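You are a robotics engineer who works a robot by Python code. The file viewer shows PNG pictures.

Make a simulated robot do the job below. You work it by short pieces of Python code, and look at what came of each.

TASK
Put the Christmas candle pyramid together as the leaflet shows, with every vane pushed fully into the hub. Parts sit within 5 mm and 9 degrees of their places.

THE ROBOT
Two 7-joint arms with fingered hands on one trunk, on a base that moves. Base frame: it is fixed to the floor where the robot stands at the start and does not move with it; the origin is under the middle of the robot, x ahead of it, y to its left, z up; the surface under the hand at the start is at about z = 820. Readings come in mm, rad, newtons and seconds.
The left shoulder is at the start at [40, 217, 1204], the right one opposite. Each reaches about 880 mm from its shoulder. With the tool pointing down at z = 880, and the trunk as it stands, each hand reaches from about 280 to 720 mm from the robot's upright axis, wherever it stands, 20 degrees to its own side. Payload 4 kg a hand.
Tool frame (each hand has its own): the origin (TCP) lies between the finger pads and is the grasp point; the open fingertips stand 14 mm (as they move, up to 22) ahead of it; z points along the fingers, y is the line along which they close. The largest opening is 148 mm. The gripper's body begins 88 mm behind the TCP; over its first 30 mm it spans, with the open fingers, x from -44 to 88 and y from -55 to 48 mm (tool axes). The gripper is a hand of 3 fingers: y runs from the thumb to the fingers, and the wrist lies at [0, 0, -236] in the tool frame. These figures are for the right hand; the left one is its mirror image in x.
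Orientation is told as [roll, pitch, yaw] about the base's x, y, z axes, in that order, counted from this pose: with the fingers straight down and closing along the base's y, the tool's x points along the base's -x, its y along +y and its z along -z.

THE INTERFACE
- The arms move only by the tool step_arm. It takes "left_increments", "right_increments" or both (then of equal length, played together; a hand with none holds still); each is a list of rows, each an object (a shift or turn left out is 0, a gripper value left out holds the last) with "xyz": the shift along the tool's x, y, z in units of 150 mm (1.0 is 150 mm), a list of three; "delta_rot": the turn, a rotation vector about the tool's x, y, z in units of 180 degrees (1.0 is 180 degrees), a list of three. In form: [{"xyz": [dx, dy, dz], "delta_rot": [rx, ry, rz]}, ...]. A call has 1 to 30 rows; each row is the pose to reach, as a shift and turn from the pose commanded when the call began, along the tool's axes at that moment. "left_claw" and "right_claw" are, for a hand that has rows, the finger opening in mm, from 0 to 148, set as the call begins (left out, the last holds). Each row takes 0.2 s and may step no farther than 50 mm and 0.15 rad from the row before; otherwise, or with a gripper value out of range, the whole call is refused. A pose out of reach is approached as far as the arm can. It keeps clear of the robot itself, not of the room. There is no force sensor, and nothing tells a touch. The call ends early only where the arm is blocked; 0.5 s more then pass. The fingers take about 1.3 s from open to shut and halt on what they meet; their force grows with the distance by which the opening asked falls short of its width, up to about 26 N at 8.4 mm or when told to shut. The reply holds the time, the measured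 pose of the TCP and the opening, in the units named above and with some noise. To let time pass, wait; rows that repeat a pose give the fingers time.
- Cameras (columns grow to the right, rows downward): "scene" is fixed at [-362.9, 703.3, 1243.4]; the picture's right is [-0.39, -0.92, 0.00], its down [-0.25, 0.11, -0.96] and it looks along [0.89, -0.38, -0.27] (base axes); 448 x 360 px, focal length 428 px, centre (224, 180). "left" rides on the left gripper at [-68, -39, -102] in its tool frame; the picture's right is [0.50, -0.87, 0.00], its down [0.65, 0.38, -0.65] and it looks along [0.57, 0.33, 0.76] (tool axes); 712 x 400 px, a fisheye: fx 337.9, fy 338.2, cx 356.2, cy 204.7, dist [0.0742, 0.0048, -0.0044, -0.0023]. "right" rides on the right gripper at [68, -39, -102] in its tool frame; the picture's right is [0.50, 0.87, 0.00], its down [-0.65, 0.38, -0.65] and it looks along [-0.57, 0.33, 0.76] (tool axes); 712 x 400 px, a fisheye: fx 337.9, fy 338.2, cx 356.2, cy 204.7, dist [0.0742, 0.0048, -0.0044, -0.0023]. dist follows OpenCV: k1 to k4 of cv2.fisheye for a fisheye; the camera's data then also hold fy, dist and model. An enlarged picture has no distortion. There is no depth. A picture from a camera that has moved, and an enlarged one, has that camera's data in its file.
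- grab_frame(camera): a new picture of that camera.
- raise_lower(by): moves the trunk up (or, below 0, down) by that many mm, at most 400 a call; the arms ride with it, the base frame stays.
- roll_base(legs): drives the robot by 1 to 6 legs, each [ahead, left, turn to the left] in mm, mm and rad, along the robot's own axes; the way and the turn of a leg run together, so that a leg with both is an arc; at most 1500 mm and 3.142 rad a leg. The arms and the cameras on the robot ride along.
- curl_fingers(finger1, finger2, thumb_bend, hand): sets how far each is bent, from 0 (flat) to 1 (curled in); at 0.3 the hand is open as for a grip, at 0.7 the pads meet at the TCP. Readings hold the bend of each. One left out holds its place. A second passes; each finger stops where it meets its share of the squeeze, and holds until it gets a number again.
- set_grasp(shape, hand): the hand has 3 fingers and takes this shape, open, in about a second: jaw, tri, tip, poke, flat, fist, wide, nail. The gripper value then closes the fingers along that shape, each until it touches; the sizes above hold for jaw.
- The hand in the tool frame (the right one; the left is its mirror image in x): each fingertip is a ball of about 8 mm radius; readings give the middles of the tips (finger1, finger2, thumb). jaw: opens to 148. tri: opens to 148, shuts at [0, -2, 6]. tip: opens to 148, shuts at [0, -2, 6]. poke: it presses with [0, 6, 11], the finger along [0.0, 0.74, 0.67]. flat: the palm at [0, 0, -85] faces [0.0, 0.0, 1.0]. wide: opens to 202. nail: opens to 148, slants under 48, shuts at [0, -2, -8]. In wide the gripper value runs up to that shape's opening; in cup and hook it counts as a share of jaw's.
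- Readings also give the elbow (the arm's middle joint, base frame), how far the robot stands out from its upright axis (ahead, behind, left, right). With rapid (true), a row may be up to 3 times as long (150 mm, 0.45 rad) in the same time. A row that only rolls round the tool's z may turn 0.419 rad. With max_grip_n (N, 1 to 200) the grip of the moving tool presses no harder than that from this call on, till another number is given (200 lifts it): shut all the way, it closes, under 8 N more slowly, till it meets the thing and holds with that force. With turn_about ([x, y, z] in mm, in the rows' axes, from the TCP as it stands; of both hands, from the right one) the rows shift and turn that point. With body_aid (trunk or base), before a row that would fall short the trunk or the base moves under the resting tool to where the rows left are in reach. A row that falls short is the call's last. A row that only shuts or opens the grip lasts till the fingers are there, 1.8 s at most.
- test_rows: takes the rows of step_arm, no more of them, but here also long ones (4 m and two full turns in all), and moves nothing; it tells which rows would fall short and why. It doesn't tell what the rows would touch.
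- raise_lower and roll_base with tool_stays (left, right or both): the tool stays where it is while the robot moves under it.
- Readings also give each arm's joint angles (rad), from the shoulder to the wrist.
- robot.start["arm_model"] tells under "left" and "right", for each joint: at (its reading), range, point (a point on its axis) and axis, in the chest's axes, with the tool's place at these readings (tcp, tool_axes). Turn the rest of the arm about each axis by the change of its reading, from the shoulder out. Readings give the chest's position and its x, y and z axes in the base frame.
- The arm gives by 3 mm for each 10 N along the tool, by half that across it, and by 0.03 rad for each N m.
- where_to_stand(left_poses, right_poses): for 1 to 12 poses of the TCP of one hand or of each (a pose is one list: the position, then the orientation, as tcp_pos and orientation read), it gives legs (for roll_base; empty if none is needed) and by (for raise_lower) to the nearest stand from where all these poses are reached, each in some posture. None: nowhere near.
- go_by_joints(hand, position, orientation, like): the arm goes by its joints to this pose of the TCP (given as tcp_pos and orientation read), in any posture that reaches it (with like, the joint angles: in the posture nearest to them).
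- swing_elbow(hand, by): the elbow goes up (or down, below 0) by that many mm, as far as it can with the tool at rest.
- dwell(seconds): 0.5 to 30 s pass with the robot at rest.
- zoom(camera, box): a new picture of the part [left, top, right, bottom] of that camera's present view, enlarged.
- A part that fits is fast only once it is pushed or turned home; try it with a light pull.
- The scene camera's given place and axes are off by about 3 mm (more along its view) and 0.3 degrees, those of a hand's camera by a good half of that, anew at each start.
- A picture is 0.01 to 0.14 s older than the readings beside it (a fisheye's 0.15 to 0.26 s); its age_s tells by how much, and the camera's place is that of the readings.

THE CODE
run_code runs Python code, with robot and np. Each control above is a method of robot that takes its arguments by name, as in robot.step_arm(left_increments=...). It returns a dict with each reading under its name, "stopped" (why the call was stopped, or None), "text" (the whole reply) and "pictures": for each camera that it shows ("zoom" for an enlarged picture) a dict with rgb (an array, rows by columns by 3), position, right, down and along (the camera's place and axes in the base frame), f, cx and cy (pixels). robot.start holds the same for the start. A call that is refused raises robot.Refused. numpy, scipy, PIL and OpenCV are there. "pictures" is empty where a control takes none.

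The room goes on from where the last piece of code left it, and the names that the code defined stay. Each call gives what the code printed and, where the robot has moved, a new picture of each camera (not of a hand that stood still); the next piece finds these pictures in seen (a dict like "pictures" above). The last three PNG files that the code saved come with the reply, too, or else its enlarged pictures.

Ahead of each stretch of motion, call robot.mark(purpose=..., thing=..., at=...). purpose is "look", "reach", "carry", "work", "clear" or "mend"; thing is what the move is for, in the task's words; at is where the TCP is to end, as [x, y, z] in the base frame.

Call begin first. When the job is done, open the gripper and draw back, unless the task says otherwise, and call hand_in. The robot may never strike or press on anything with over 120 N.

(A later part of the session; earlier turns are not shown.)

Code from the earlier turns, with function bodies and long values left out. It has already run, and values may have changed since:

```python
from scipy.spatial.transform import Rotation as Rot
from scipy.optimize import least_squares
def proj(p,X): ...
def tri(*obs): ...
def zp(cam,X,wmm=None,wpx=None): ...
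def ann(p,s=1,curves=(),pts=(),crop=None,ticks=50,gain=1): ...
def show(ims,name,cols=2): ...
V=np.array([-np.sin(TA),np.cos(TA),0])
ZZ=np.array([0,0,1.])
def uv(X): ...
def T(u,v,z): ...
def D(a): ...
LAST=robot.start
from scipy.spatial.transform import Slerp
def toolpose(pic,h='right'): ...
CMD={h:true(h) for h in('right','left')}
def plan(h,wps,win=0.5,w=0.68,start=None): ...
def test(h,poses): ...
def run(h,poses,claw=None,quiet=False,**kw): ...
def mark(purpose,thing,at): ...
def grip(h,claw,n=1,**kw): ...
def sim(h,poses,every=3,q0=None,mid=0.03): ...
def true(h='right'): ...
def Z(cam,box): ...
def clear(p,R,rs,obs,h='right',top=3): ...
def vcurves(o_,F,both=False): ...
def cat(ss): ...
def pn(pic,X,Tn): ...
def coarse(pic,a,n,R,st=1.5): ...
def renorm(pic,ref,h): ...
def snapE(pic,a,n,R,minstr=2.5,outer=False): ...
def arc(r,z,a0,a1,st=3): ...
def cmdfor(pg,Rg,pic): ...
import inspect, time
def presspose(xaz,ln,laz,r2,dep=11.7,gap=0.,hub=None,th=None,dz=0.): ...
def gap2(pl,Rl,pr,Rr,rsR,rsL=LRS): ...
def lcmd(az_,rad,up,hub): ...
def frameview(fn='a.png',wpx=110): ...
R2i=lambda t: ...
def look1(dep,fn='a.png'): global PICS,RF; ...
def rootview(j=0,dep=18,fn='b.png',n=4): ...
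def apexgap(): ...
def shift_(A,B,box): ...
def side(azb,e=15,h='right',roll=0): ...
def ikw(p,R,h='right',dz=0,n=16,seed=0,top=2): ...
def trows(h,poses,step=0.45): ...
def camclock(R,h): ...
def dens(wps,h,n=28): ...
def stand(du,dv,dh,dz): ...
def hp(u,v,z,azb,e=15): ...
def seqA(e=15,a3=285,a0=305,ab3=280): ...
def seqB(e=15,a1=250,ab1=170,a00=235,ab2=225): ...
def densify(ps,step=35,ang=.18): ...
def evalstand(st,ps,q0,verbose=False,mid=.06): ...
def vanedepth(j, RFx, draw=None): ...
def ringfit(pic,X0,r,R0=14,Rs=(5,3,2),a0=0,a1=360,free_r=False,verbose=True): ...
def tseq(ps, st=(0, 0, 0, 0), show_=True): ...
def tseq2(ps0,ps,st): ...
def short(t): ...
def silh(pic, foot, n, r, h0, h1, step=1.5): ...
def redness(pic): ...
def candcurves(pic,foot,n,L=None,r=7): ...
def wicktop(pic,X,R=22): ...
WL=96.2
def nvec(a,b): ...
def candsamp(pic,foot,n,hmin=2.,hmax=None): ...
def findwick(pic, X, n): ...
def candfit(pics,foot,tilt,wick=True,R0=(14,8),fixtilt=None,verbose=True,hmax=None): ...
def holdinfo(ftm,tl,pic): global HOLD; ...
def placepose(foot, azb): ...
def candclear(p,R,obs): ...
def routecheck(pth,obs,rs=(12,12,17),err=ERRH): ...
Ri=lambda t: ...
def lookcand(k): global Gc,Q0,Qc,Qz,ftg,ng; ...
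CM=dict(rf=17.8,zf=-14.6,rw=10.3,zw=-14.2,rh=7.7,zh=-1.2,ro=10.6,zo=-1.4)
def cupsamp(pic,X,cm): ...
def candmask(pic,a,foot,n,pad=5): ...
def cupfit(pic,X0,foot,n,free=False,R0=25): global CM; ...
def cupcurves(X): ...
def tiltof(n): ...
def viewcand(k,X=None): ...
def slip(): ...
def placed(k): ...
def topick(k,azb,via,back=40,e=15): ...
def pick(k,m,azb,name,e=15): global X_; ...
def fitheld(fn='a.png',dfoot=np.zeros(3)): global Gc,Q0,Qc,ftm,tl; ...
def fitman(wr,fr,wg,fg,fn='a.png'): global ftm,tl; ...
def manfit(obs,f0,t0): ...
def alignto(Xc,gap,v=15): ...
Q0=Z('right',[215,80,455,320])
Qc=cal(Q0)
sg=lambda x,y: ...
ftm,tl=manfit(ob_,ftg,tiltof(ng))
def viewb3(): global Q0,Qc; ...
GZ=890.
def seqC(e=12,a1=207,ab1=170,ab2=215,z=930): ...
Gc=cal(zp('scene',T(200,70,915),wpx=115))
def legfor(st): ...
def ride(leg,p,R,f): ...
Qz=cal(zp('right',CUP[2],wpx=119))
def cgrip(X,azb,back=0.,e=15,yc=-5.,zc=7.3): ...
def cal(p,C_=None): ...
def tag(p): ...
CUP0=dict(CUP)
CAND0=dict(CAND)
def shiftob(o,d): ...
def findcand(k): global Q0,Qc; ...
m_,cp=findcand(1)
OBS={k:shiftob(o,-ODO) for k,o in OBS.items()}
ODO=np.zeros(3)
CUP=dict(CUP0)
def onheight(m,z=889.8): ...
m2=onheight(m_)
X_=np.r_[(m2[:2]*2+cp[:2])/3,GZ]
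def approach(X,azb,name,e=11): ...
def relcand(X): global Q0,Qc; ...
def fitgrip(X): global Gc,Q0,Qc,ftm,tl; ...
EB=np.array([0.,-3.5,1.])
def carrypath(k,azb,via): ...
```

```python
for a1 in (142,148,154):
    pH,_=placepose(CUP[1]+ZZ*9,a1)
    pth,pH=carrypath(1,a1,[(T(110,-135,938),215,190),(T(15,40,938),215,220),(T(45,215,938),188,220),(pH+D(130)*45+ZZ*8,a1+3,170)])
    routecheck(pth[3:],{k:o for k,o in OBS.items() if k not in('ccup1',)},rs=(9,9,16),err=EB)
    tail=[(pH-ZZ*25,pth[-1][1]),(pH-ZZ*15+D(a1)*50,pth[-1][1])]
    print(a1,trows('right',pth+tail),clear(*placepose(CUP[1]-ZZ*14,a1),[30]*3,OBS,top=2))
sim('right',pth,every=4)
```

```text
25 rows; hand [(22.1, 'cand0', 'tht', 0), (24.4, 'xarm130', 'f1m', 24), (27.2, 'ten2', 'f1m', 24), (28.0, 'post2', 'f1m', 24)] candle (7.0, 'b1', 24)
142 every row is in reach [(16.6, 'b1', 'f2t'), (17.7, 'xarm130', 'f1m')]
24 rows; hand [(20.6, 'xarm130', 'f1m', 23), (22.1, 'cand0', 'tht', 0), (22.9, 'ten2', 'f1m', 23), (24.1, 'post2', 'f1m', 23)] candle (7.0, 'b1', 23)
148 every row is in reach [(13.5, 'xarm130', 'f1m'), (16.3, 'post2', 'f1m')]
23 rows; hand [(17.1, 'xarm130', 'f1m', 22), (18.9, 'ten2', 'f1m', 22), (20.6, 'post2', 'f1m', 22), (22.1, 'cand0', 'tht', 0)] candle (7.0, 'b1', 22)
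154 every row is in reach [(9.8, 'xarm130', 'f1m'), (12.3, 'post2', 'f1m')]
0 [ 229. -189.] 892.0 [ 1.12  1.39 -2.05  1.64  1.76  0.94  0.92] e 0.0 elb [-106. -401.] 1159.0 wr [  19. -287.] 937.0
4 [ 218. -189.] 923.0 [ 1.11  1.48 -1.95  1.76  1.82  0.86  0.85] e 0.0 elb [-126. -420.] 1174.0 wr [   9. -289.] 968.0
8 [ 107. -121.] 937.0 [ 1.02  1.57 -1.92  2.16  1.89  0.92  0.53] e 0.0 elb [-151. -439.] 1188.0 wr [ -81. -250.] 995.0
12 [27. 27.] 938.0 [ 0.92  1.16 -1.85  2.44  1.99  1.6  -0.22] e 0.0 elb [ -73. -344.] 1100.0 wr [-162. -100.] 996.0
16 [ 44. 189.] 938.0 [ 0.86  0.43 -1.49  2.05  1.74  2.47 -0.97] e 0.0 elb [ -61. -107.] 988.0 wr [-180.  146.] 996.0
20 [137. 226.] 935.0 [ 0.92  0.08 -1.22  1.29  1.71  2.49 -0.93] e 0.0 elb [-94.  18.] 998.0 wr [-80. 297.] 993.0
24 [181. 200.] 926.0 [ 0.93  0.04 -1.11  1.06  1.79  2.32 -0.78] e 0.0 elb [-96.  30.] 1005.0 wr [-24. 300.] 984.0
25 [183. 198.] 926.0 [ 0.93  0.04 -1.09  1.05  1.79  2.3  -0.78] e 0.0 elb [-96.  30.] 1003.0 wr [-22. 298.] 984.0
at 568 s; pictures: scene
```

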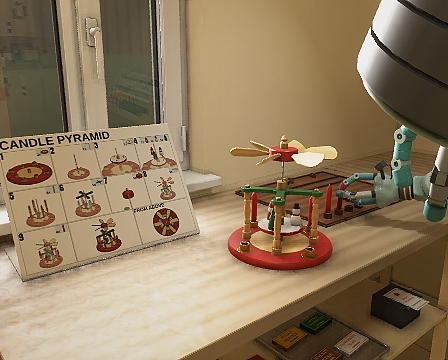

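```python
p0,R0_=CMD['right']
pth=plan('right',[(p0+ZZ*18,R0_,35),(p0+ZZ*38-R0_[:,2]*10,R0_,80),(T(110,-135,938),placepose(CUP[1],213)[1],170)],win=0.5)
routecheck(pth[3:],{k:o for k,o in OBS.items() if k not in('ccup1',)},rs=(9,9,16),err=EB)
mark('carry','third candle to the left brass cup',CUP[1]+ZZ*48); run('right',pth); print(LAST['right_fingertips']); fitheld()
```

```text
8 rows; hand [(21.9, 'cand0', 'tht', 0), (27.9, 'wick0', 'tht', 0), (30.2, 'ccup2', 'f2m', 0), (36.8, 'floor', 'f2m', 0)] candle (10.1, 'floor', 0)
t=571.1 right uv=[ 108.74 -138.88] z=938.6 err=[-0.27 -4.07  0.62] rot=[ 0.31 -0.08  0.05] w=15.3 bend=[0.7, 0.7, 0.65] q=[1.119, 1.616, -2.028, 2.155, 1.848, 0.922, 0.574] elbow=[-163. -446.],1196.9 chest=1211.2 stopped=None
[[8.4, 4.0, 3.7], [-9.3, 5.3, 3.1], [-0.8, -16.1, 4.9]]
foot [ 110.7  -127.87] 873.5 tilt [-1.87 -6.36] cam [ 1.11 -2.06] [(50, 1.52), (54, 1.58)] sd [0.23 0.11 0.42 0.21 0.08]
foot [ 111.38 -127.62] 878.95 tilt [-4.7  -8.11] cam [ 2.89 -3.47] [(34, 1.75), (87, 0.44)] sd [0.24 0.15 0.35 0.16 0.08]
foot in tool [-55.74  -7.41  21.86] axis [ 0.92  0.06 -0.38]
at 571 s; pictures: scene, right, a.png
```

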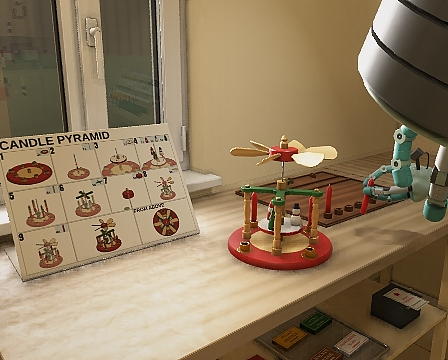

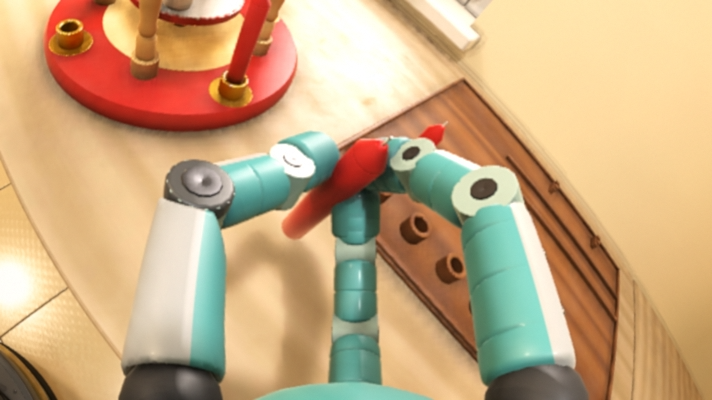

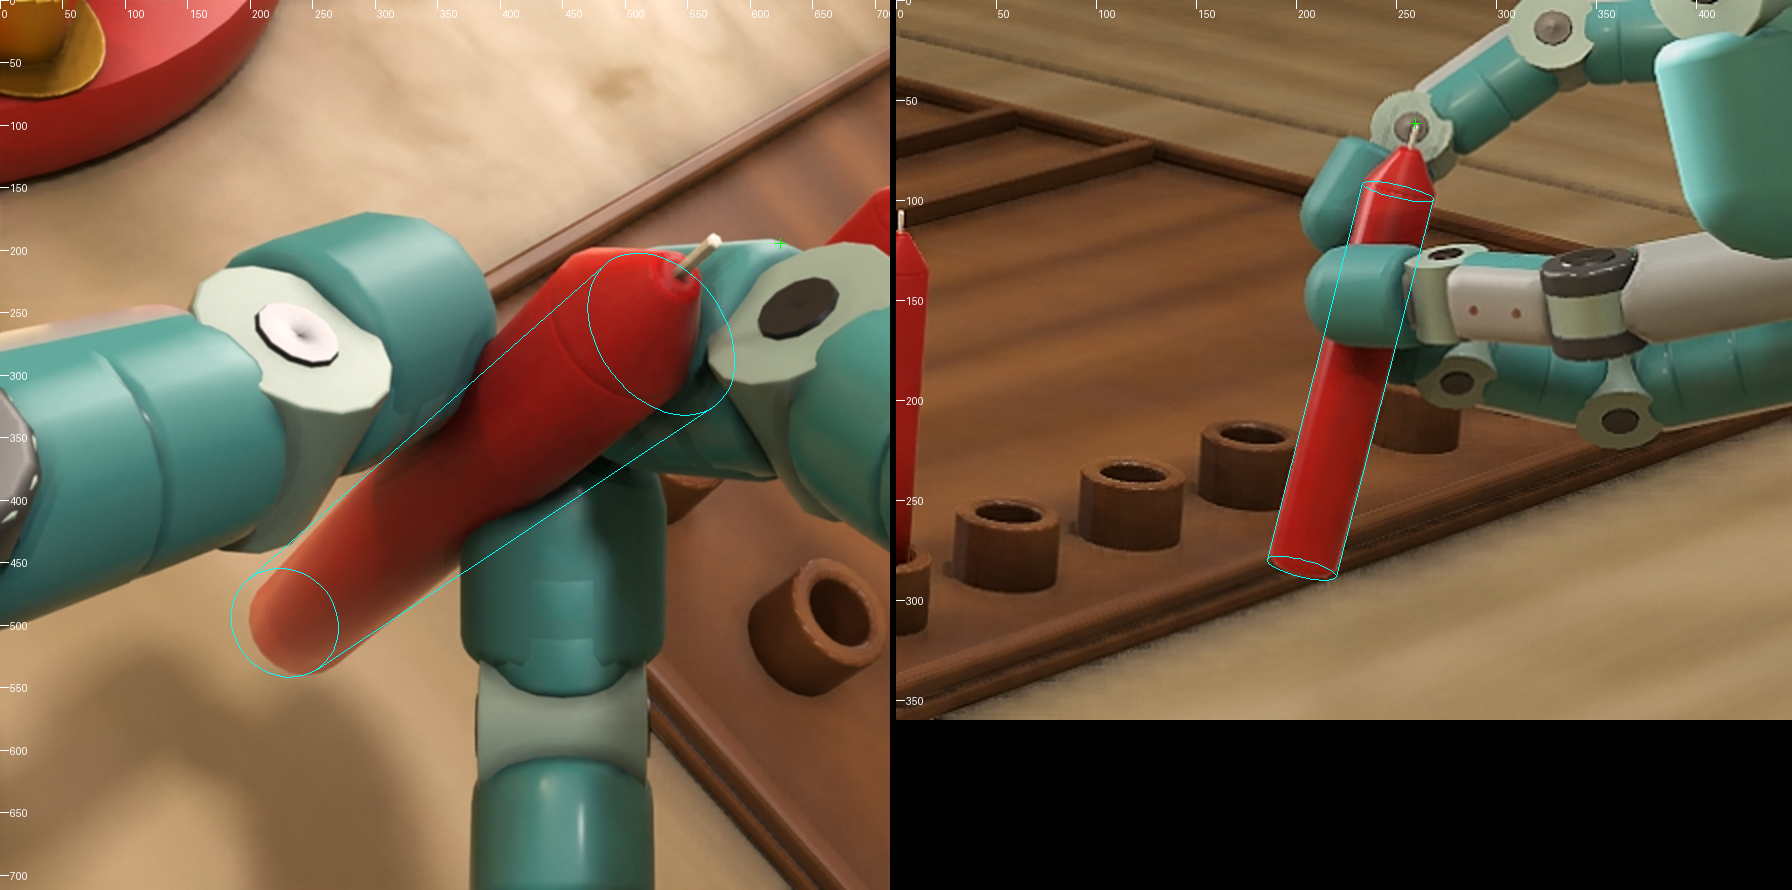

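```python
fitman((714/1.25,240/1.25),(303/1.25,620/1.25),((1415-896)/2,126/2),((1302-896)/2,569/2))
pt,Rt=toolpose(Q0); a=Rt.T@(ftm-pt); b=Rt.T@nvec(*tl)
for t_ in np.array(LAST['right_fingertips']): d=t_-a; print('tip along',(d@b).round(1),'off',(d-b*(d@b)).round(1),np.linalg.norm(d-b*(d@b)).round(1))
```

```text
len 96.9 tilt [-6.9 -5.4]
foot [ 113.75 -127.92] 877.53 tilt [-4.99 -7.75] cam [ 0.94 -2.78] [(43, 2.03), (90, 0.4)] sd [0.22 0.14 0.36 0.16 0.08]
foot [ 113.92 -127.68] 877.53 tilt [-4.94 -7.92] cam [ 0.68 -2.78] [(44, 2.27), (91, 0.42)] sd [0.24 0.15 0.35 0.16 0.08]
foot in tool [-56.59  -5.97  24.24] axis [ 0.92  0.06 -0.38] e 22.3 at x=0 [-0.   -2.31  0.92]
tip along 68.4 off [1.9 5.9 5.5] 8.2
tip along 52.4 off [-1.   8.1 -1.2] 8.3
tip along 58.2 off [  2.  -13.6   2.8] 14.0
at 571 s; pictures: a.png
```

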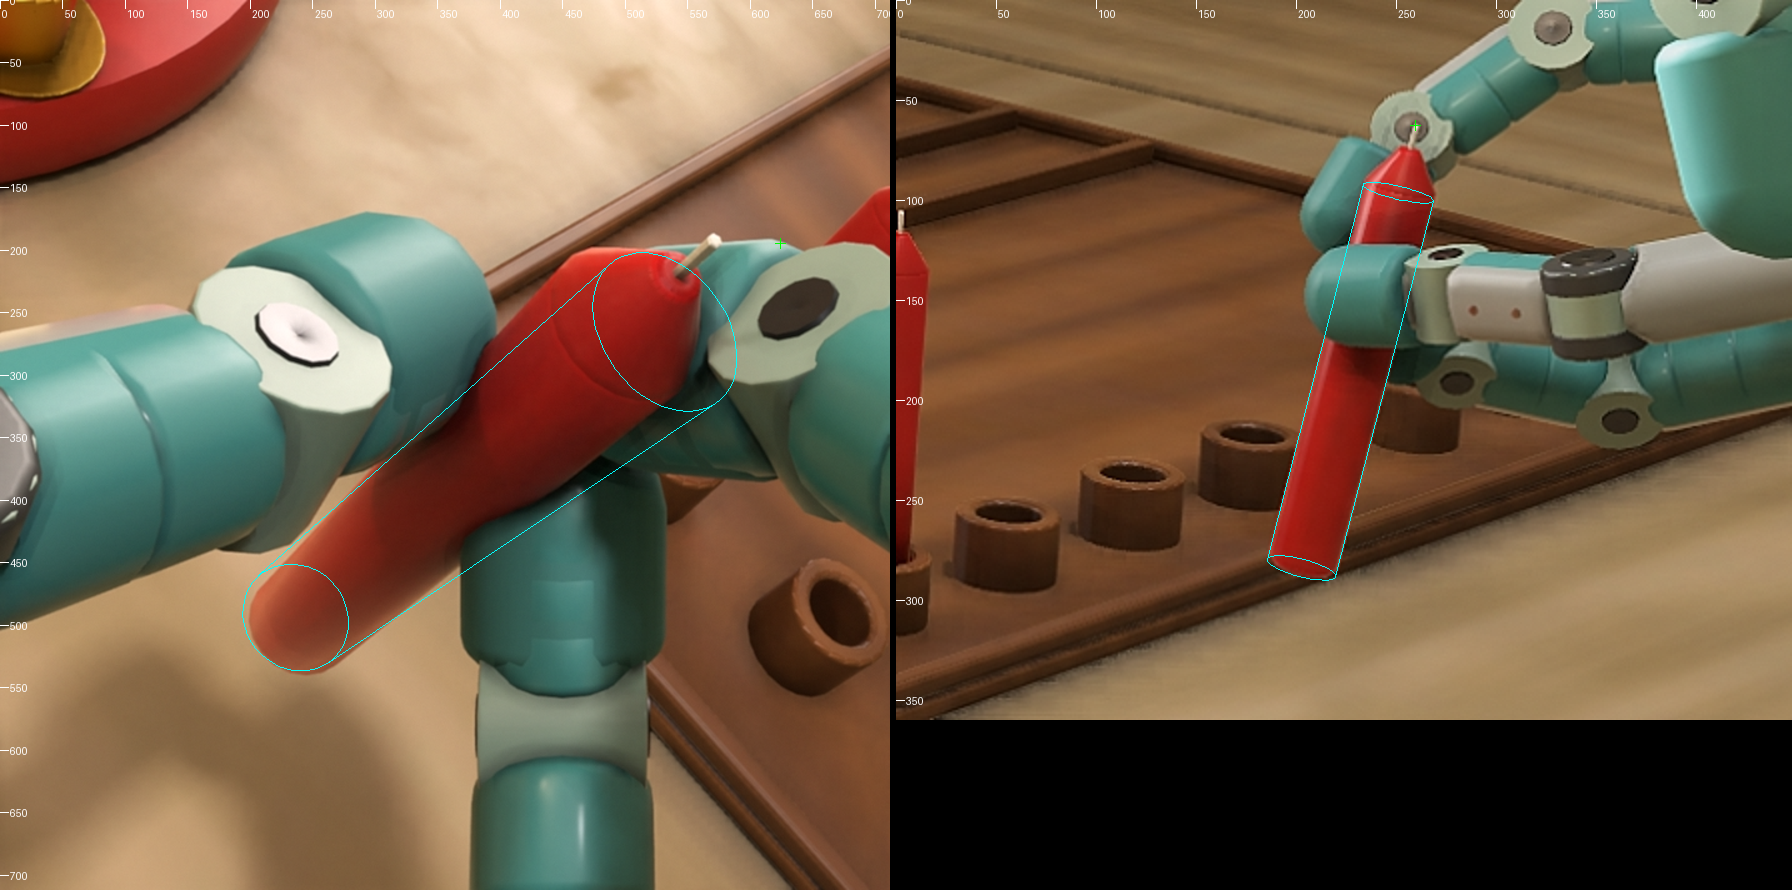

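```python
src=inspect.getsource(candfit).replace("verbose=True,hmax=None):","verbose=True,hmax=None,wpts=None):").replace("    if wick: Wk=[findwick","    if wpts is not None: Wk=[np.array(w,float) for w in wpts]\n    elif wick: Wk=[findwick")
exec(src)
def fitman(wr,fr,wg,fg,fn='a.png'):
    global ftm,tl
    w_=tri((Qc,*wr),(Gc,*wg))[0]; f_=tri((Qc,*fr),(Gc,*fg))[0]; n_=(w_-f_)/np.linalg.norm(w_-f_); print('len',np.linalg.norm(w_-f_).round(1),'tilt',tiltof(n_).round(1))
    ftm,tl,P_=candfit([Qc,Gc],w_-n_*WL,tiltof(n_),wpts=[wr,wg]); ftm,tl,P_=candfit([Qc,Gc],ftm,tl,wpts=[wr,wg]); n_=nvec(*tl)
    show([ann(P_[0],1.25,candcurves(P_[0],ftm,n_),pts=[ftm+n_*WL]),ann(P_[1],2,candcurves(P_[1],ftm,n_),pts=[ftm+n_*WL])],fn)
    pt,Rt=toolpose(Q0); a=Rt.T@(ftm-pt); b=Rt.T@n_; print('foot in tool',a,'axis',b,'e',np.degrees(np.arcsin(-b[2])).round(1),'at x=0',a-b*a[0]/b[0])
    for t_ in np.array(LAST['right_fingertips']): d=t_-a; print('tip along',(d@b).round(1),'off',(d-b*(d@b)).round(1),np.linalg.norm(d-b*(d@b)).round(1))
fitman((714/1.25,240/1.25),(303/1.25,620/1.25),((1415-896)/2,126/2),((1302-896)/2,569/2))
```

```text
len 96.9 tilt [-6.9 -5.4]
foot [ 115.74 -128.22] 874.1 tilt [-6.52 -5.49] cam [-0.85  0.14] [(89, 0.26), (89, 0.39)] sd [0.13 0.08 0.25 0.11 0.03]
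foot [ 115.74 -128.22] 874.09 tilt [-6.52 -5.49] cam [-0.85  0.15] [(89, 0.26), (89, 0.39)] sd [0.13 0.08 0.25 0.11 0.03]
foot in tool [-59.62  -4.49  26.26] axis [ 0.92  0.01 -0.38] e 22.4 at x=0 [ 0.   -3.89  1.7 ]
tip along 71.6 off [1.9 7.8 4.7] 9.3
tip along 55.4 off [-0.9  9.3 -2. ] 9.5
tip along 62.4 off [  1.1 -12.2   2.4] 12.5
at 571 s; pictures: a.png
```

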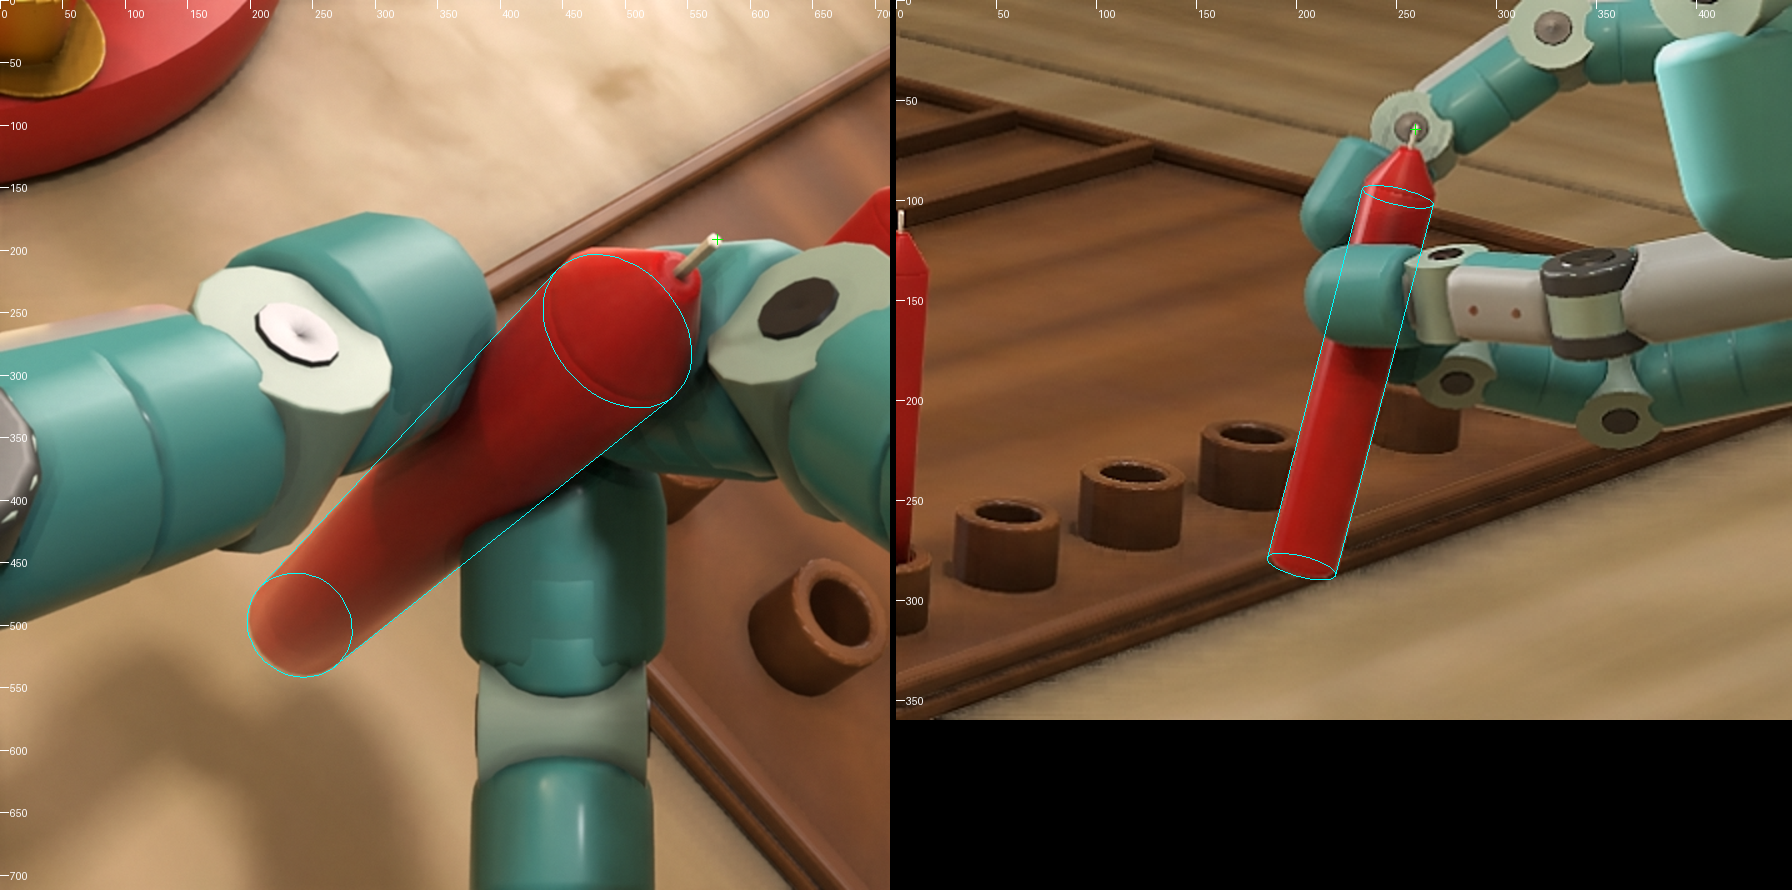

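```python
holdinfo(ftm,tl,Q0); EB=np.array([0.,-3.8,.8])
for a1 in (140,146,152):
    pH,RH=placepose(CUP[1]+ZZ*10,a1); pH=pH-EB; PP=lambda a:placepose(CUP[1],a)[1]
    pth=plan('right',[(T(18,40,938),PP(212),220),(T(45,215,938),PP(186),220),(pH+D(130)*45+ZZ*8,PP(a1+3),170),(pH,RH,70)],win=0.5)
    routecheck(pth,OBS,rs=(9,9,16),err=EB); tail=[(pH-ZZ*25,RH),(pH-ZZ*15+D(a1)*50,RH)]
    print(a1,trows('right',pth+tail),clear(*placepose(CUP[1]-ZZ*14,a1),[30]*3,OBS,top=2))
```

```text
20 rows; hand [(21.7, 'sweep', 'f1p', 19), (28.1, 'xarm130', 'f1m', 19), (28.5, 'ten2', 'f1m', 19), (31.2, 'post2', 'f1m', 19)] candle (8.0, 'b1', 19)
140 every row is in reach [(17.9, 'b1', 'f2t'), (19.2, 'xarm130', 'f1m')]
20 rows; hand [(19.7, 'sweep', 'f1p', 19), (25.6, 'ten2', 'f1m', 19), (25.7, 'xarm130', 'f1m', 19), (28.8, 'post2', 'f1m', 19)] candle (8.0, 'b1', 19)
146 every row is in reach [(16.8, 'xarm130', 'f1m'), (17.9, 'b1', 'f2t')]
19 rows; hand [(16.0, 'sweep', 'body', 18), (23.2, 'ten2', 'f1m', 18), (23.3, 'post2', 'f2m', 18), (23.8, 'xarm130', 'f1m', 18)] candle (8.0, 'b1', 18)
152 every row is in reach [(15.1, 'xarm130', 'f1m'), (16.6, 'post2', 'f1m')]
at 571 s; pictures: scene
```

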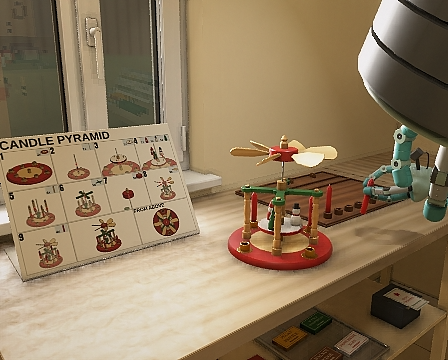

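```python
a1=148; pH,RH=placepose(CUP[1]+ZZ*10,a1); pH=pH-EB
pth=plan('right',[(T(18,40,938),PP(212),220),(T(45,215,938),PP(186),220),(pH+D(130)*45+ZZ*8,PP(a1+3),170),(pH,RH,70)],win=0.5)
mark('carry','third candle to the left brass cup',pH-ZZ*25); run('right',pth,max_grip_n=5); print(LAST['right_fingertips'])
lookcand(1); Xc=cupfit(Qz,CUP[1],ftg,ng,R0=40); print('model foot - cup',(uv(ftg)-uv(Xc)).round(2),(ftg-Xc)[2].round(2),'tilt',tiltof(ng).round(1))
show([ann(Qz,1.25,candcurves(Qz,ftg,ng)+cupcurves(Xc)),ann(Qc,1.25,candcurves(Qc,ftg,ng),pts=[ftg+ng*WL])],'a.png'); ann(Gc,2.4,candcurves(Gc,ftg,ng)+cupcurves(CUP[1])[:1],pts=[ftg+ng*WL]).save('b.png')
```

```text
t=576.1 right uv=[186.67 194.29] z=929.9 err=[ 1.35 -3.77  1.99] rot=[ 0.13 -0.05  0.13] w=15.5 bend=[0.69, 0.68, 0.65] q=[1.162, 0.089, -1.445, 1.033, 2.238, 2.505, -0.677] elbow=[-58.  34.],1071.6 chest=1212.6 stopped=None
[[8.9, 5.1, 5.4], [-10.6, 6.5, 4.5], [-0.5, -13.8, 4.1]]
cup shift [ 1.84 -0.91] [(73, 0.8), (25, 0.7), (25, 0.5), (13, 0.8)] {}
model foot - cup [0.6  1.39] 11.67 tilt [-0.1 -0.1]
at 576 s; pictures: scene, right, a.png, b.png
```

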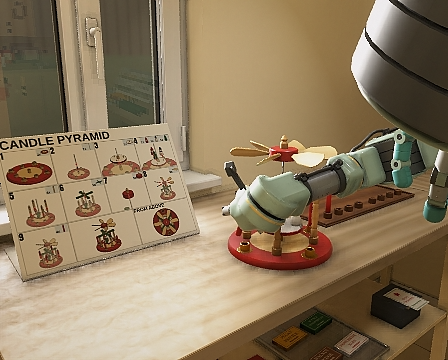

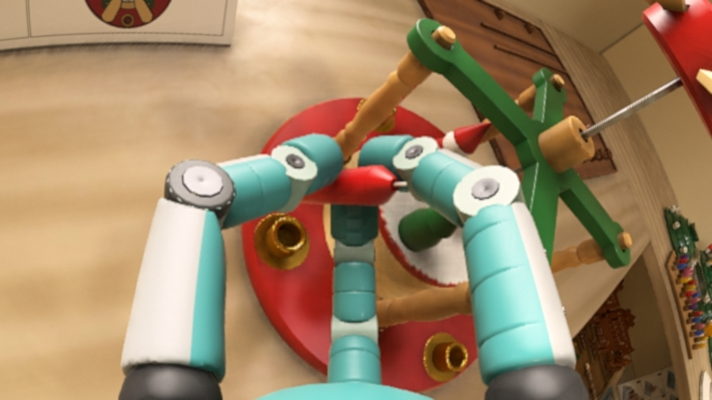

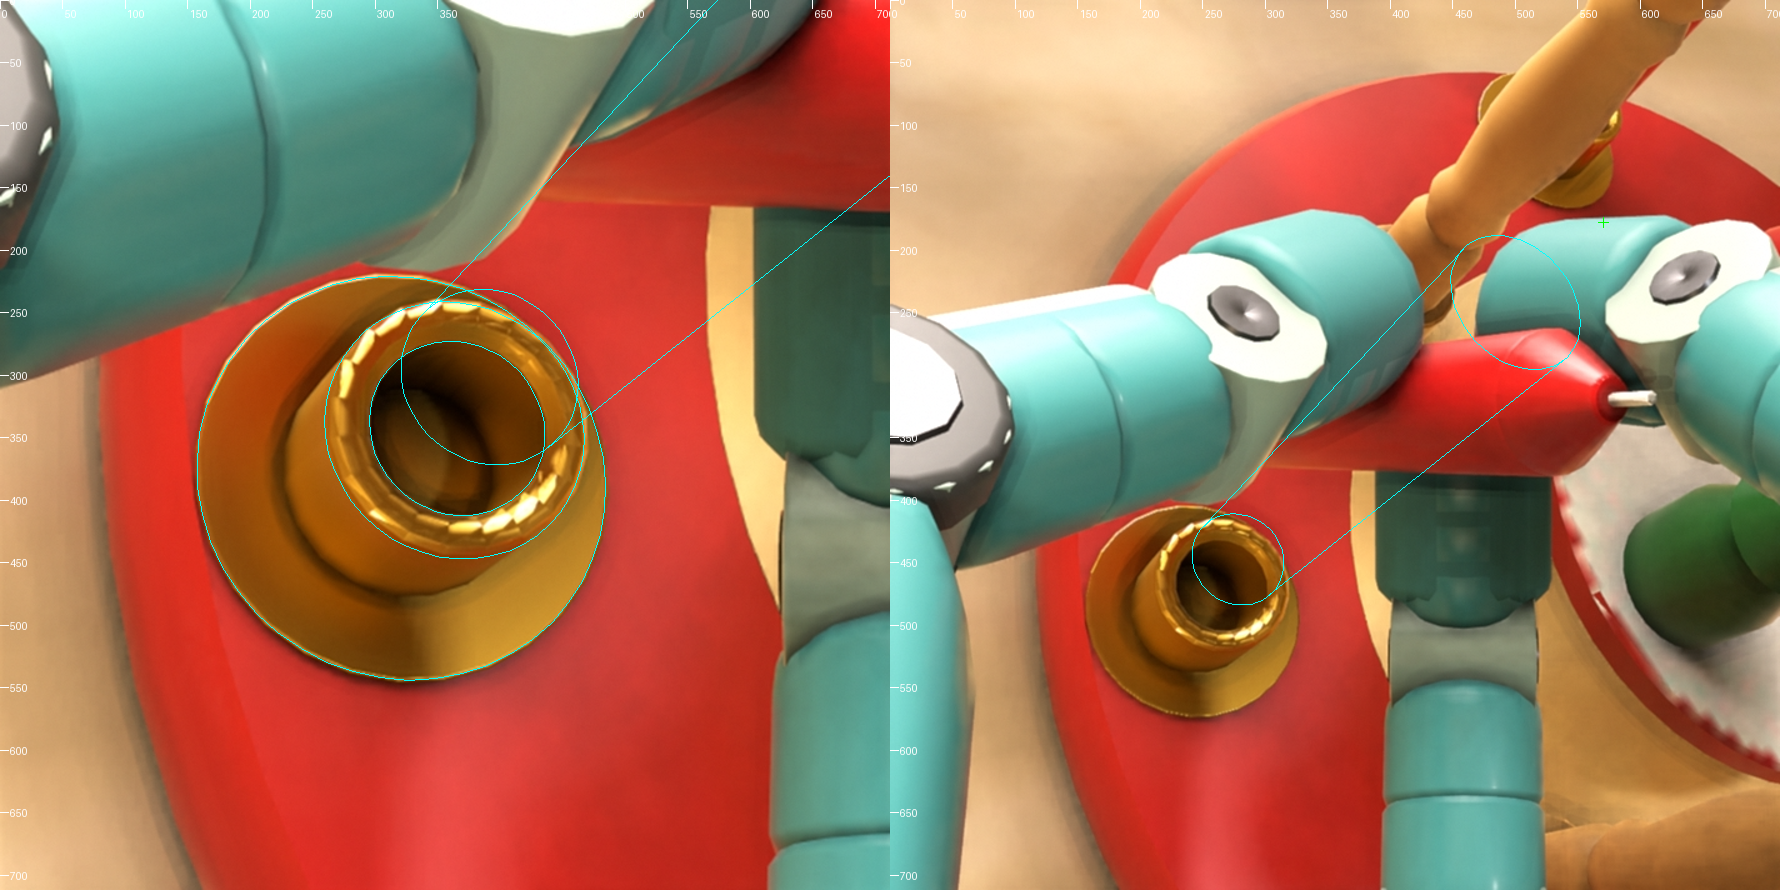

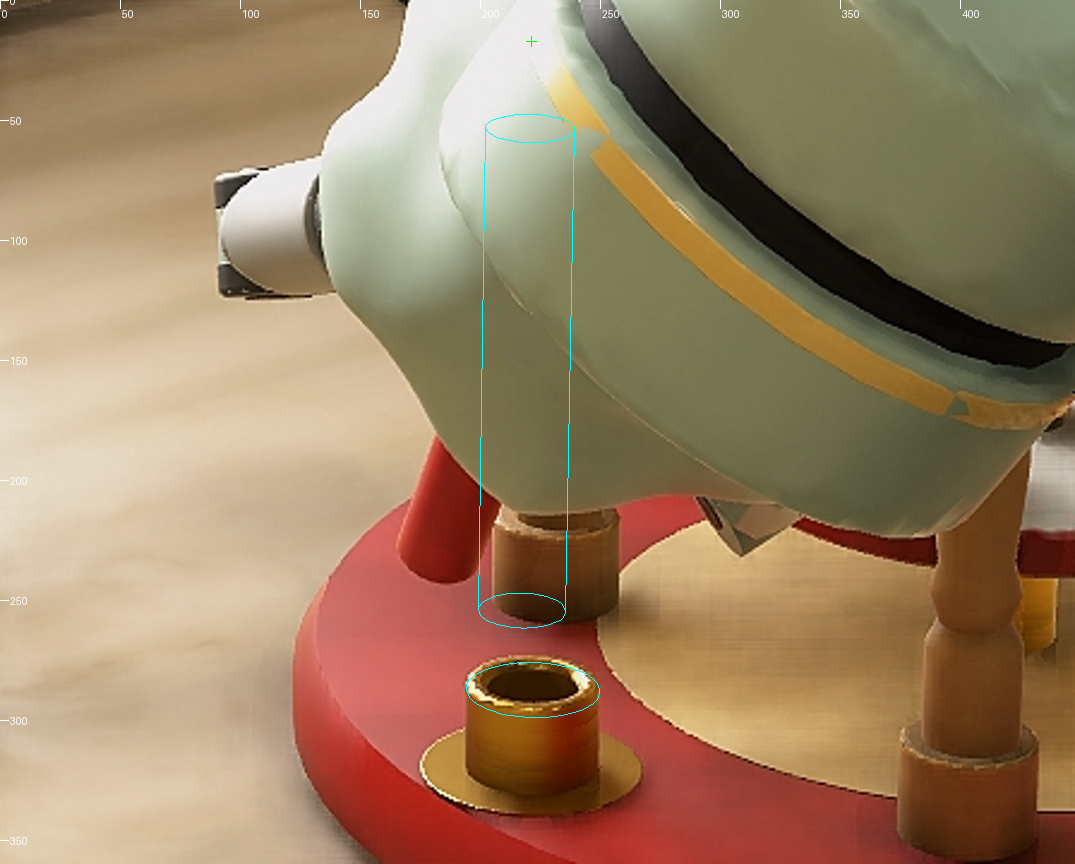

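```python
rq=lambda x,y:((x-890)/1.25,y/1.25); sg=lambda x,y:(x/2.4,y/2.4)
Gs_=dict(Gc); 
def tiescene(G,X,dpx):
    q=dict(G); dist=np.linalg.norm(X-np.array(G['position'])); q['position']=np.array(G['position'])-np.array(G['right'])*dpx[0]*dist/G['f']-np.array(G['down'])*dpx[1]*dist/G['f']; return q
def scenetie(G,X,verbose=True):
    # shift the scene camera so that the cup it sees falls on X
    e=np.array(G['position'])-X; a0=np.degrees(np.arctan2(e[1],e[0]))
    parts=[arc(CM['rf'],CM['zf']-.3,a0-115,a0+115,5),arc(CM['ro']-.9,-.4,a0+120,a0+240,8)]; P3,T3=cat(parts); P3=P3+X; s3,t3=silh(G,X-ZZ*13,ZZ,CM['rw'],0,10,1.2); P3=np.r_[P3,s3]; T3=np.r_[T3,t3]
    a,n=pn(G,P3,T3); d=coarse(G,a,n,9,.5)
    for Rp in (2.5,2):
        e_,ok=snapE(G,a+d,n,Rp,minstr=2); s=least_squares(lambda d:((a[ok]+d-e_[ok])*n[ok]).sum(1),d,loss='soft_l1',f_scale=.5); d=s.x
    if verbose: print('scene tie px',d.round(2),'n',ok.sum(),'med',np.median(np.abs(s.fun)).round(2))
    return tiescene(G,X,d)
Gs_=scenetie(Gc,Xc)
ob_=[(Qc,'w',*rq(1652,398)),(Qc,'s',*rq(1290,467)),(Qc,'s',*rq(1540,475)),(Qc,'s',*rq(1430,347)),(Qc,'s',*rq(1535,330)),(Gs_,'sl',*sg(432,452)),(Gs_,'sl',*sg(401,535)),(Gs_,'sr',*sg(483,548)),(Gs_,'b',*sg(445,583))]
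ftm,tl=manfit(ob_,ftg+D(0)*20+ZZ*6,np.array([-20.,-5]))
f2_,t2_,P_=candfit([Qc,Gs_],ftm,tl,wpts=[rq(1652,398)],hmax=80); n_=nvec(*tl)
def holdrep(f,t):
    pt,Rt=toolpose(Q0); a=Rt.T@(f-pt); b=Rt.T@nvec(*t); print('foot in tool',a,'axis',b,'e',np.degrees(np.arcsin(-b[2])).round(1))
    for t_ in np.array(LAST['right_fingertips']): d=t_-a; print(' tip along',(d@b).round(1),'off',(d-b*(d@b)).round(1),np.linalg.norm(d-b*(d@b)).round(1))
holdrep(ftm,tl)
show([ann(Qc,1.25,candcurves(Qc,ftm,n_),pts=[ftm+n_*WL]),ann(Gs_,4,candcurves(Gs_,ftm,n_)+cupcurves(Xc),crop=(110,140,332,360))],'a.png')
```

```text
scene tie px [1.05 2.18] n 80 med 0.47
foot [212.6 198.1] 868.3 tilt [-22.2  -2.1] res [ 0.2  0.1 -0.1 -0.6  3.2 -0.1  1.   0.2 -3.1  0.3]
foot [211.98 198.06] 869.03 tilt [-21.98  -1.56] cam [ 0.54 -0.8 ] [(42, 0.36), (63, 0.84)] sd [0.18 0.38 0.43 0.08 0.28]
foot in tool [-49.86 -16.14  41.7 ] axis [ 0.74  0.23 -0.63] e 39.2
 tip along 71.3 off [6.  4.6 8.8] 11.6
 tip along 57.8 off [-3.5  9.2 -0.7] 9.8
 tip along 60.8 off [  4.4 -11.8   0.8] 12.7
at 576 s; pictures: a.png
```

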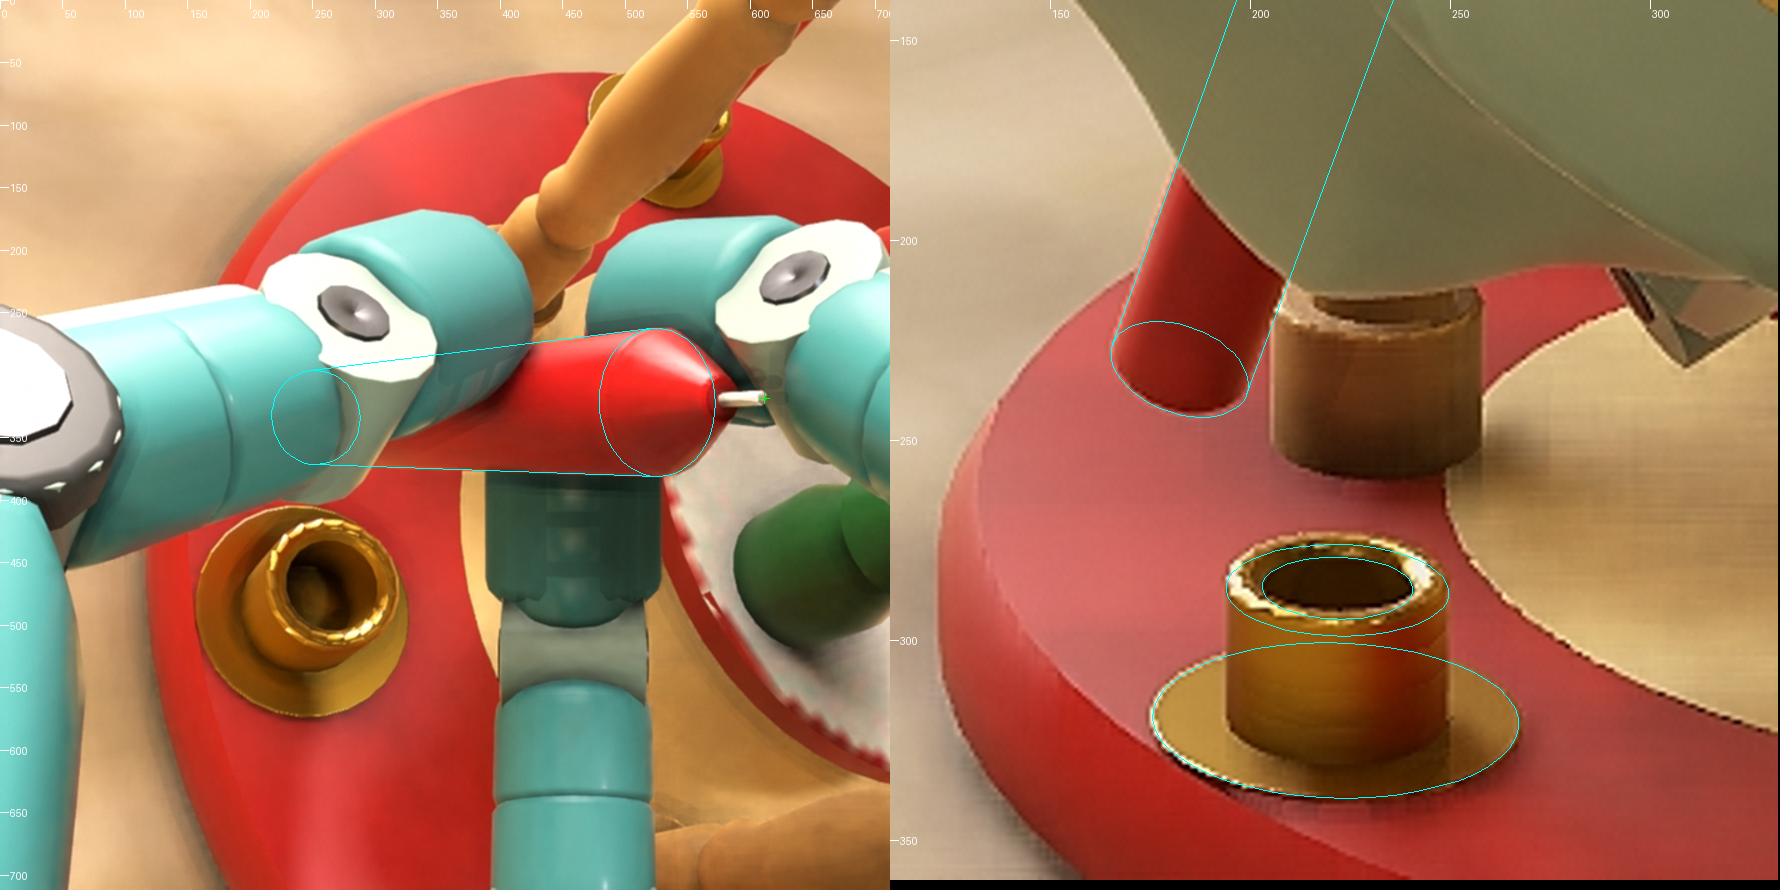

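```python
ftm,tl=(ftm+f2_)/2,(tl+t2_)/2; holdinfo(ftm,tl,Q0); HOLDN=HOLD
HOLDF=(np.array([-43.,-24,48.]),np.array([.55,.39,-.74])/np.linalg.norm([.55,.39,-.74]))
obV={k:o for k,o in OBS.items() if k!='sweep'}
p0,R0_=CMD['right']; pt,Rt=toolpose(Q0); e_=pt-p0
for nm,H_ in (('now',HOLDN),('final',HOLDF)):
    HOLD=H_
    for a_ in (110,120,130,140,150,165):
        pa,Ra=placepose(Xc+ZZ*5,a_); pb,_=placepose(Xc-ZZ*14,a_)
        print(nm,a_,clear(pa,Ra,[9,12,14],obV,top=2),clear(pb,Ra,[34]*3,obV,top=1),short(trows('right',[(pa-e_+D(100)*25,Ra),(pa-e_,Ra),(pb-e_,Ra),(pb-e_-Ra[:,2]*50,Ra)])))
HOLD=HOLDN
```

```text
now 110 [(31.8, 'V1', 'body'), (36.0, 'tree2', 'f1t')] [(20.4, 'tree2', 'f1t')] row 1: the arm is stretched
now 120 [(25.3, 'V1', 'body'), (36.6, 'tree2', 'f1t')] [(21.9, 'tree2', 'f1t')] row 1: the arm is stretched
now 130 [(19.1, 'V1', 'body'), (34.2, 'post2', 'f2m')] [(24.6, 'tree2', 'f1t')] row 1: the arm is stretched
now 140 [(13.0, 'V1', 'body'), (26.8, 'post2', 'f2m')] [(19.7, 'post2', 'f2m')] OK
now 150 [(9.2, 'V1', 'body'), (16.6, 'post2', 'f2m')] [(12.6, 'post2', 'f2m')] OK
now 165 [(2.0, 'post2', 'f2m'), (5.0, 'V1', 'body')] [(-2.8, 'post2', 'f2m')] OK
final 110 [(19.5, 'V1', 'body'), (34.8, 'xarm40', 'f1m')] [(19.6, 'post1', 'f1t')] row 1: the arm is stretched
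final 120 [(13.5, 'V1', 'body'), (34.0, 'xarm130', 'f2m')] [(18.3, 'post1', 'f1t')] row 1: the arm is stretched
final 130 [(6.5, 'V1', 'body'), (25.5, 'xarm130', 'f2m')] [(18.2, 'V1', 'body')] OK
final 140 [(1.1, 'V1', 'body'), (17.4, 'xarm130', 'f2m')] [(13.6, 'V1', 'body')] OK
final 150 [(-5.3, 'V1', 'body'), (10.3, 'xarm130', 'f2m')] [(5.2, 'post2', 'f2m')] OK
final 165 [(-7.8, 'V1', 'body'), (0.8, 'xarm130', 'f2p')] [(-4.8, 'post2', 'f2m')] OK
at 576 s; pictures: scene
```

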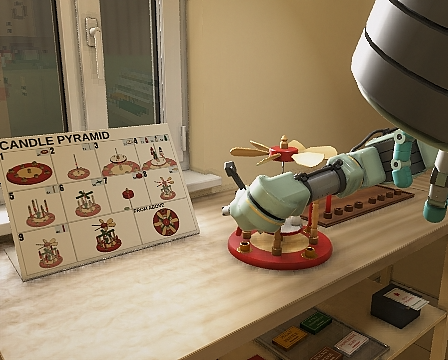

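```python
b_=np.array([.67,.29,-.68]); b_/=np.linalg.norm(b_); piv_=HOLDN[0]+HOLDN[1]*59.5; HOLDA=(piv_-b_*59.5,b_); print(np.degrees(np.arccos(b_@HOLDN[1])),HOLDA)
HOLD=HOLDA
for a_ in (126,130,134,138):
    pa,Ra=placepose(Xc+ZZ*7+D(86)*2,a_); s1=Slerp([0,1],Rot.from_matrix([R0_,Ra]))
    pth=plan('right',[((p0+pa-e_)/2+D(86)*6+ZZ*2,s1(.5).as_matrix(),40,.35),(pa-e_,Ra,40,.35)],win=0.4)
    print(a_,short(trows('right',pth))); routecheck(pth,obV,rs=(9,12,14),err=e_); sim('right',pth,every=99)
Gv=cal(zp('scene',T(150,170,1020),wpx=110)); cv_=[]
for k in ('V0','V1','V2'): cv_+=vcurves(*OBS[k][1:])
ann(Gv,2.4,cv_,ticks=0).save('a.png')
```

```text
5.983651089283044 (array([-45.55, -19.68,  44.19]), array([ 0.67,  0.29, -0.68]))
126 OK
10 rows; hand [(16.5, 'V1', 'body', 9), (27.4, 'ten2', 'f1m', 0), (27.9, 'post2', 'f2m', 0), (28.0, 'xarm130', 'f1m', 0)] candle (5.0, 'b1', 9)
0 [186. 199.] 928.0 [ 1.14  0.05 -1.38  0.95  2.25  2.43 -0.66] e 0.0 elb [-66.  49.] 1067.0 wr [  4. 315.] 1021.0
9 [190. 200.] 924.0 [ 1.24 -0.19 -0.76  0.36  2.25  2.19 -0.93] e 19.5 elb [-98. 119.] 1118.0 wr [ 76. 334.] 1083.0
130 OK
10 rows; hand [(14.0, 'V1', 'body', 9), (27.3, 'ten2', 'f1m', 0), (27.9, 'post2', 'f2m', 0), (27.9, 'xarm130', 'f1m', 0)] candle (5.0, 'b1', 9)
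0 [186. 199.] 928.0 [ 1.14  0.05 -1.38  0.95  2.25  2.43 -0.67] e 0.0 elb [-66.  48.] 1067.0 wr [  3. 315.] 1020.0
9 [190. 200.] 924.0 [ 1.27 -0.18 -0.89  0.33  2.41  2.12 -0.91] e 0.0 elb [-96. 119.] 1125.0 wr [ 79. 333.] 1085.0
134 OK
9 rows; hand [(11.3, 'V1', 'body', 8), (27.4, 'ten2', 'f1m', 0), (27.8, 'post2', 'f2m', 0), (28.0, 'xarm130', 'f1m', 0)] candle (5.0, 'b1', 8)
0 [186. 199.] 928.0 [ 1.14  0.05 -1.38  0.96  2.25  2.43 -0.67] e 0.0 elb [-65.  48.] 1067.0 wr [  3. 315.] 1021.0
8 [190. 200.] 924.0 [ 1.21 -0.07 -1.    0.6   2.4   2.28 -1.02] e 0.0 elb [-78.  89.] 1102.0 wr [ 71. 325.] 1085.0
138 OK
10 rows; hand [(9.1, 'V1', 'body', 9), (27.0, 'post2', 'f2m', 9), (27.1, 'xarm130', 'f2m', 9), (27.3, 'ten2', 'f1m', 0)] candle (5.0, 'b1', 9)
0 [186. 199.] 928.0 [ 1.14  0.05 -1.39  0.96  2.25  2.43 -0.67] e 0.0 elb [-65.  47.] 1066.0 wr [  3. 314.] 1020.0
9 [191. 201.] 924.0 [ 1.18 -0.01 -1.03  0.75  2.39  2.34 -1.08] e 0.0 elb [-69.  69.] 1090.0 wr [ 62. 316.] 1085.0
at 576 s; pictures: scene, a.png
```

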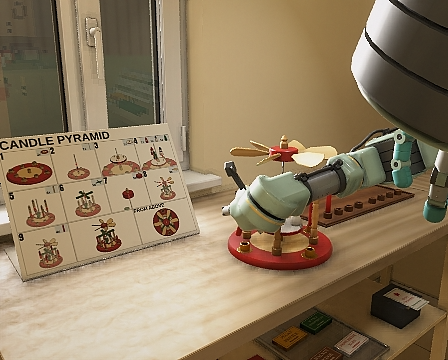

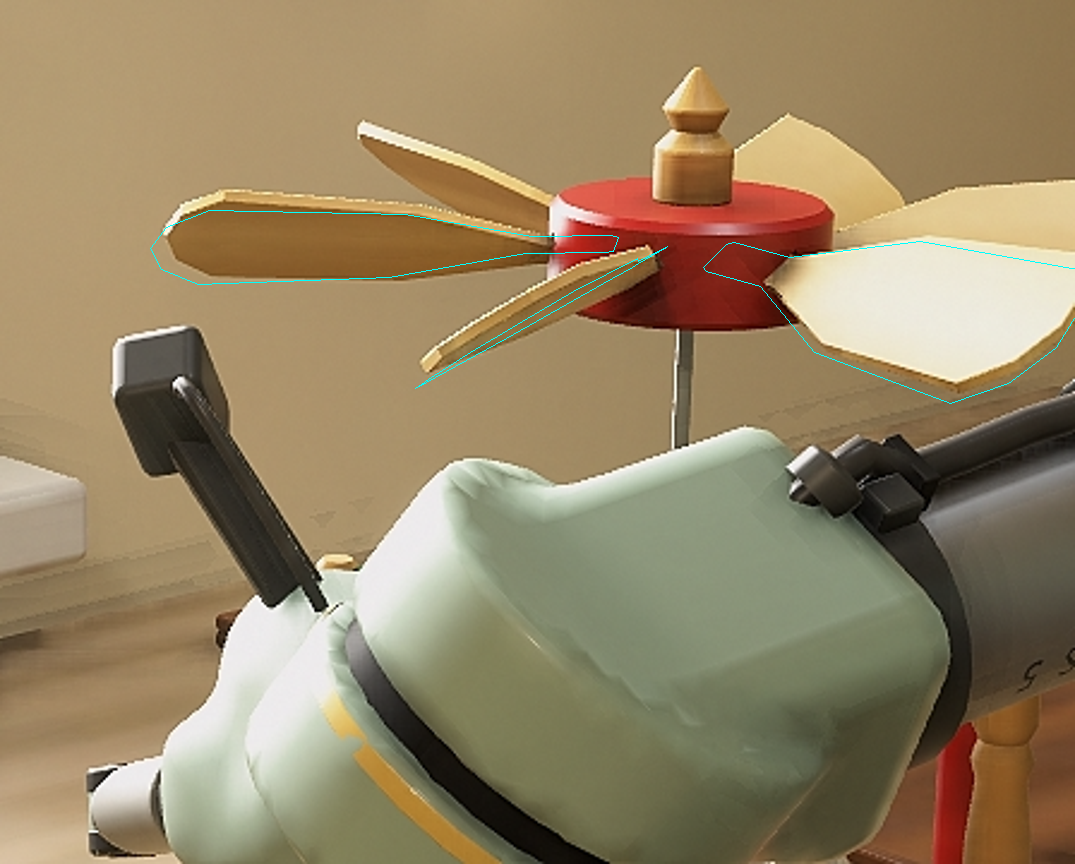

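```python
pa,Ra=placepose(Xc+ZZ*7+D(86)*2,134); s1=Slerp([0,1],Rot.from_matrix([R0_,Ra]))
pth=plan('right',[((p0+pa-e_)/2+D(86)*6+ZZ*2,s1(.5).as_matrix(),40,.35),(pa-e_,Ra,40,.35)],win=0.4)
mark('mend','third candle, turned in the fingers, upright again',pa); run('right',pth); print(LAST['right_fingertips'])
def viewk(k):
    global Q0,Qc,Qz,Xc,Gs_,GU,GV
    lookcand(k); Q0=Z('right',[215,80,455,320]); Qc=cal(Q0); Qz=cal(renorm(zp('right',CUP[k],wpx=119),Q0,'right')); Xc=cupfit(Qz,CUP[k],ftg,ng,R0=36); Gs_=scenetie(Gc,Xc)
    print('model foot - cup',(uv(ftg)-uv(Xc)).round(2),(ftg-Xc)[2].round(2),'tilt',tiltof(ng).round(1))
    u_,v_=proj(Gs_,Xc)[0].astype(int); GU,GV=u_-80,v_-130
    show([ann(Qc,1.25,candcurves(Qc,ftg,ng)+cupcurves(Xc),pts=[ftg+ng*WL],gain=1.3),ann(Gs_,5,candcurves(Gs_,ftg,ng)+cupcurves(Xc),crop=(GU,GV,GU+160,GV+178))],'a.png')
sg=lambda x,y:((x-890)/5+GU,y/5+GV); rq=lambda x,y:(x/1.25,y/1.25)
viewk(1)
```

```text
t=578.4 right uv=[190.29 196.96] z=926.7 err=[ 0.73 -3.43  2.27] rot=[ 0.24 -0.18  0.19] w=15.6 bend=[0.7, 0.68, 0.65] q=[1.223, -0.007, -1.122, 0.726, 2.466, 2.386, -1.03] elbow=[-63.  69.],1099.1 chest=1212.8 stopped=None
[[7.4, 4.8, 3.9], [-10.6, 6.5, 4.5], [-0.5, -15.8, 4.6]]
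cup shift [-2.52 -4.35] [(13, 1.1), (4, 1.3)] {}
scene tie px [-12.4    1.25] n 63 med 0.46
model foot - cup [4.05 6.24] 7.25 tilt [-0.2 -0.2]
at 578 s; pictures: scene, right, a.png
```

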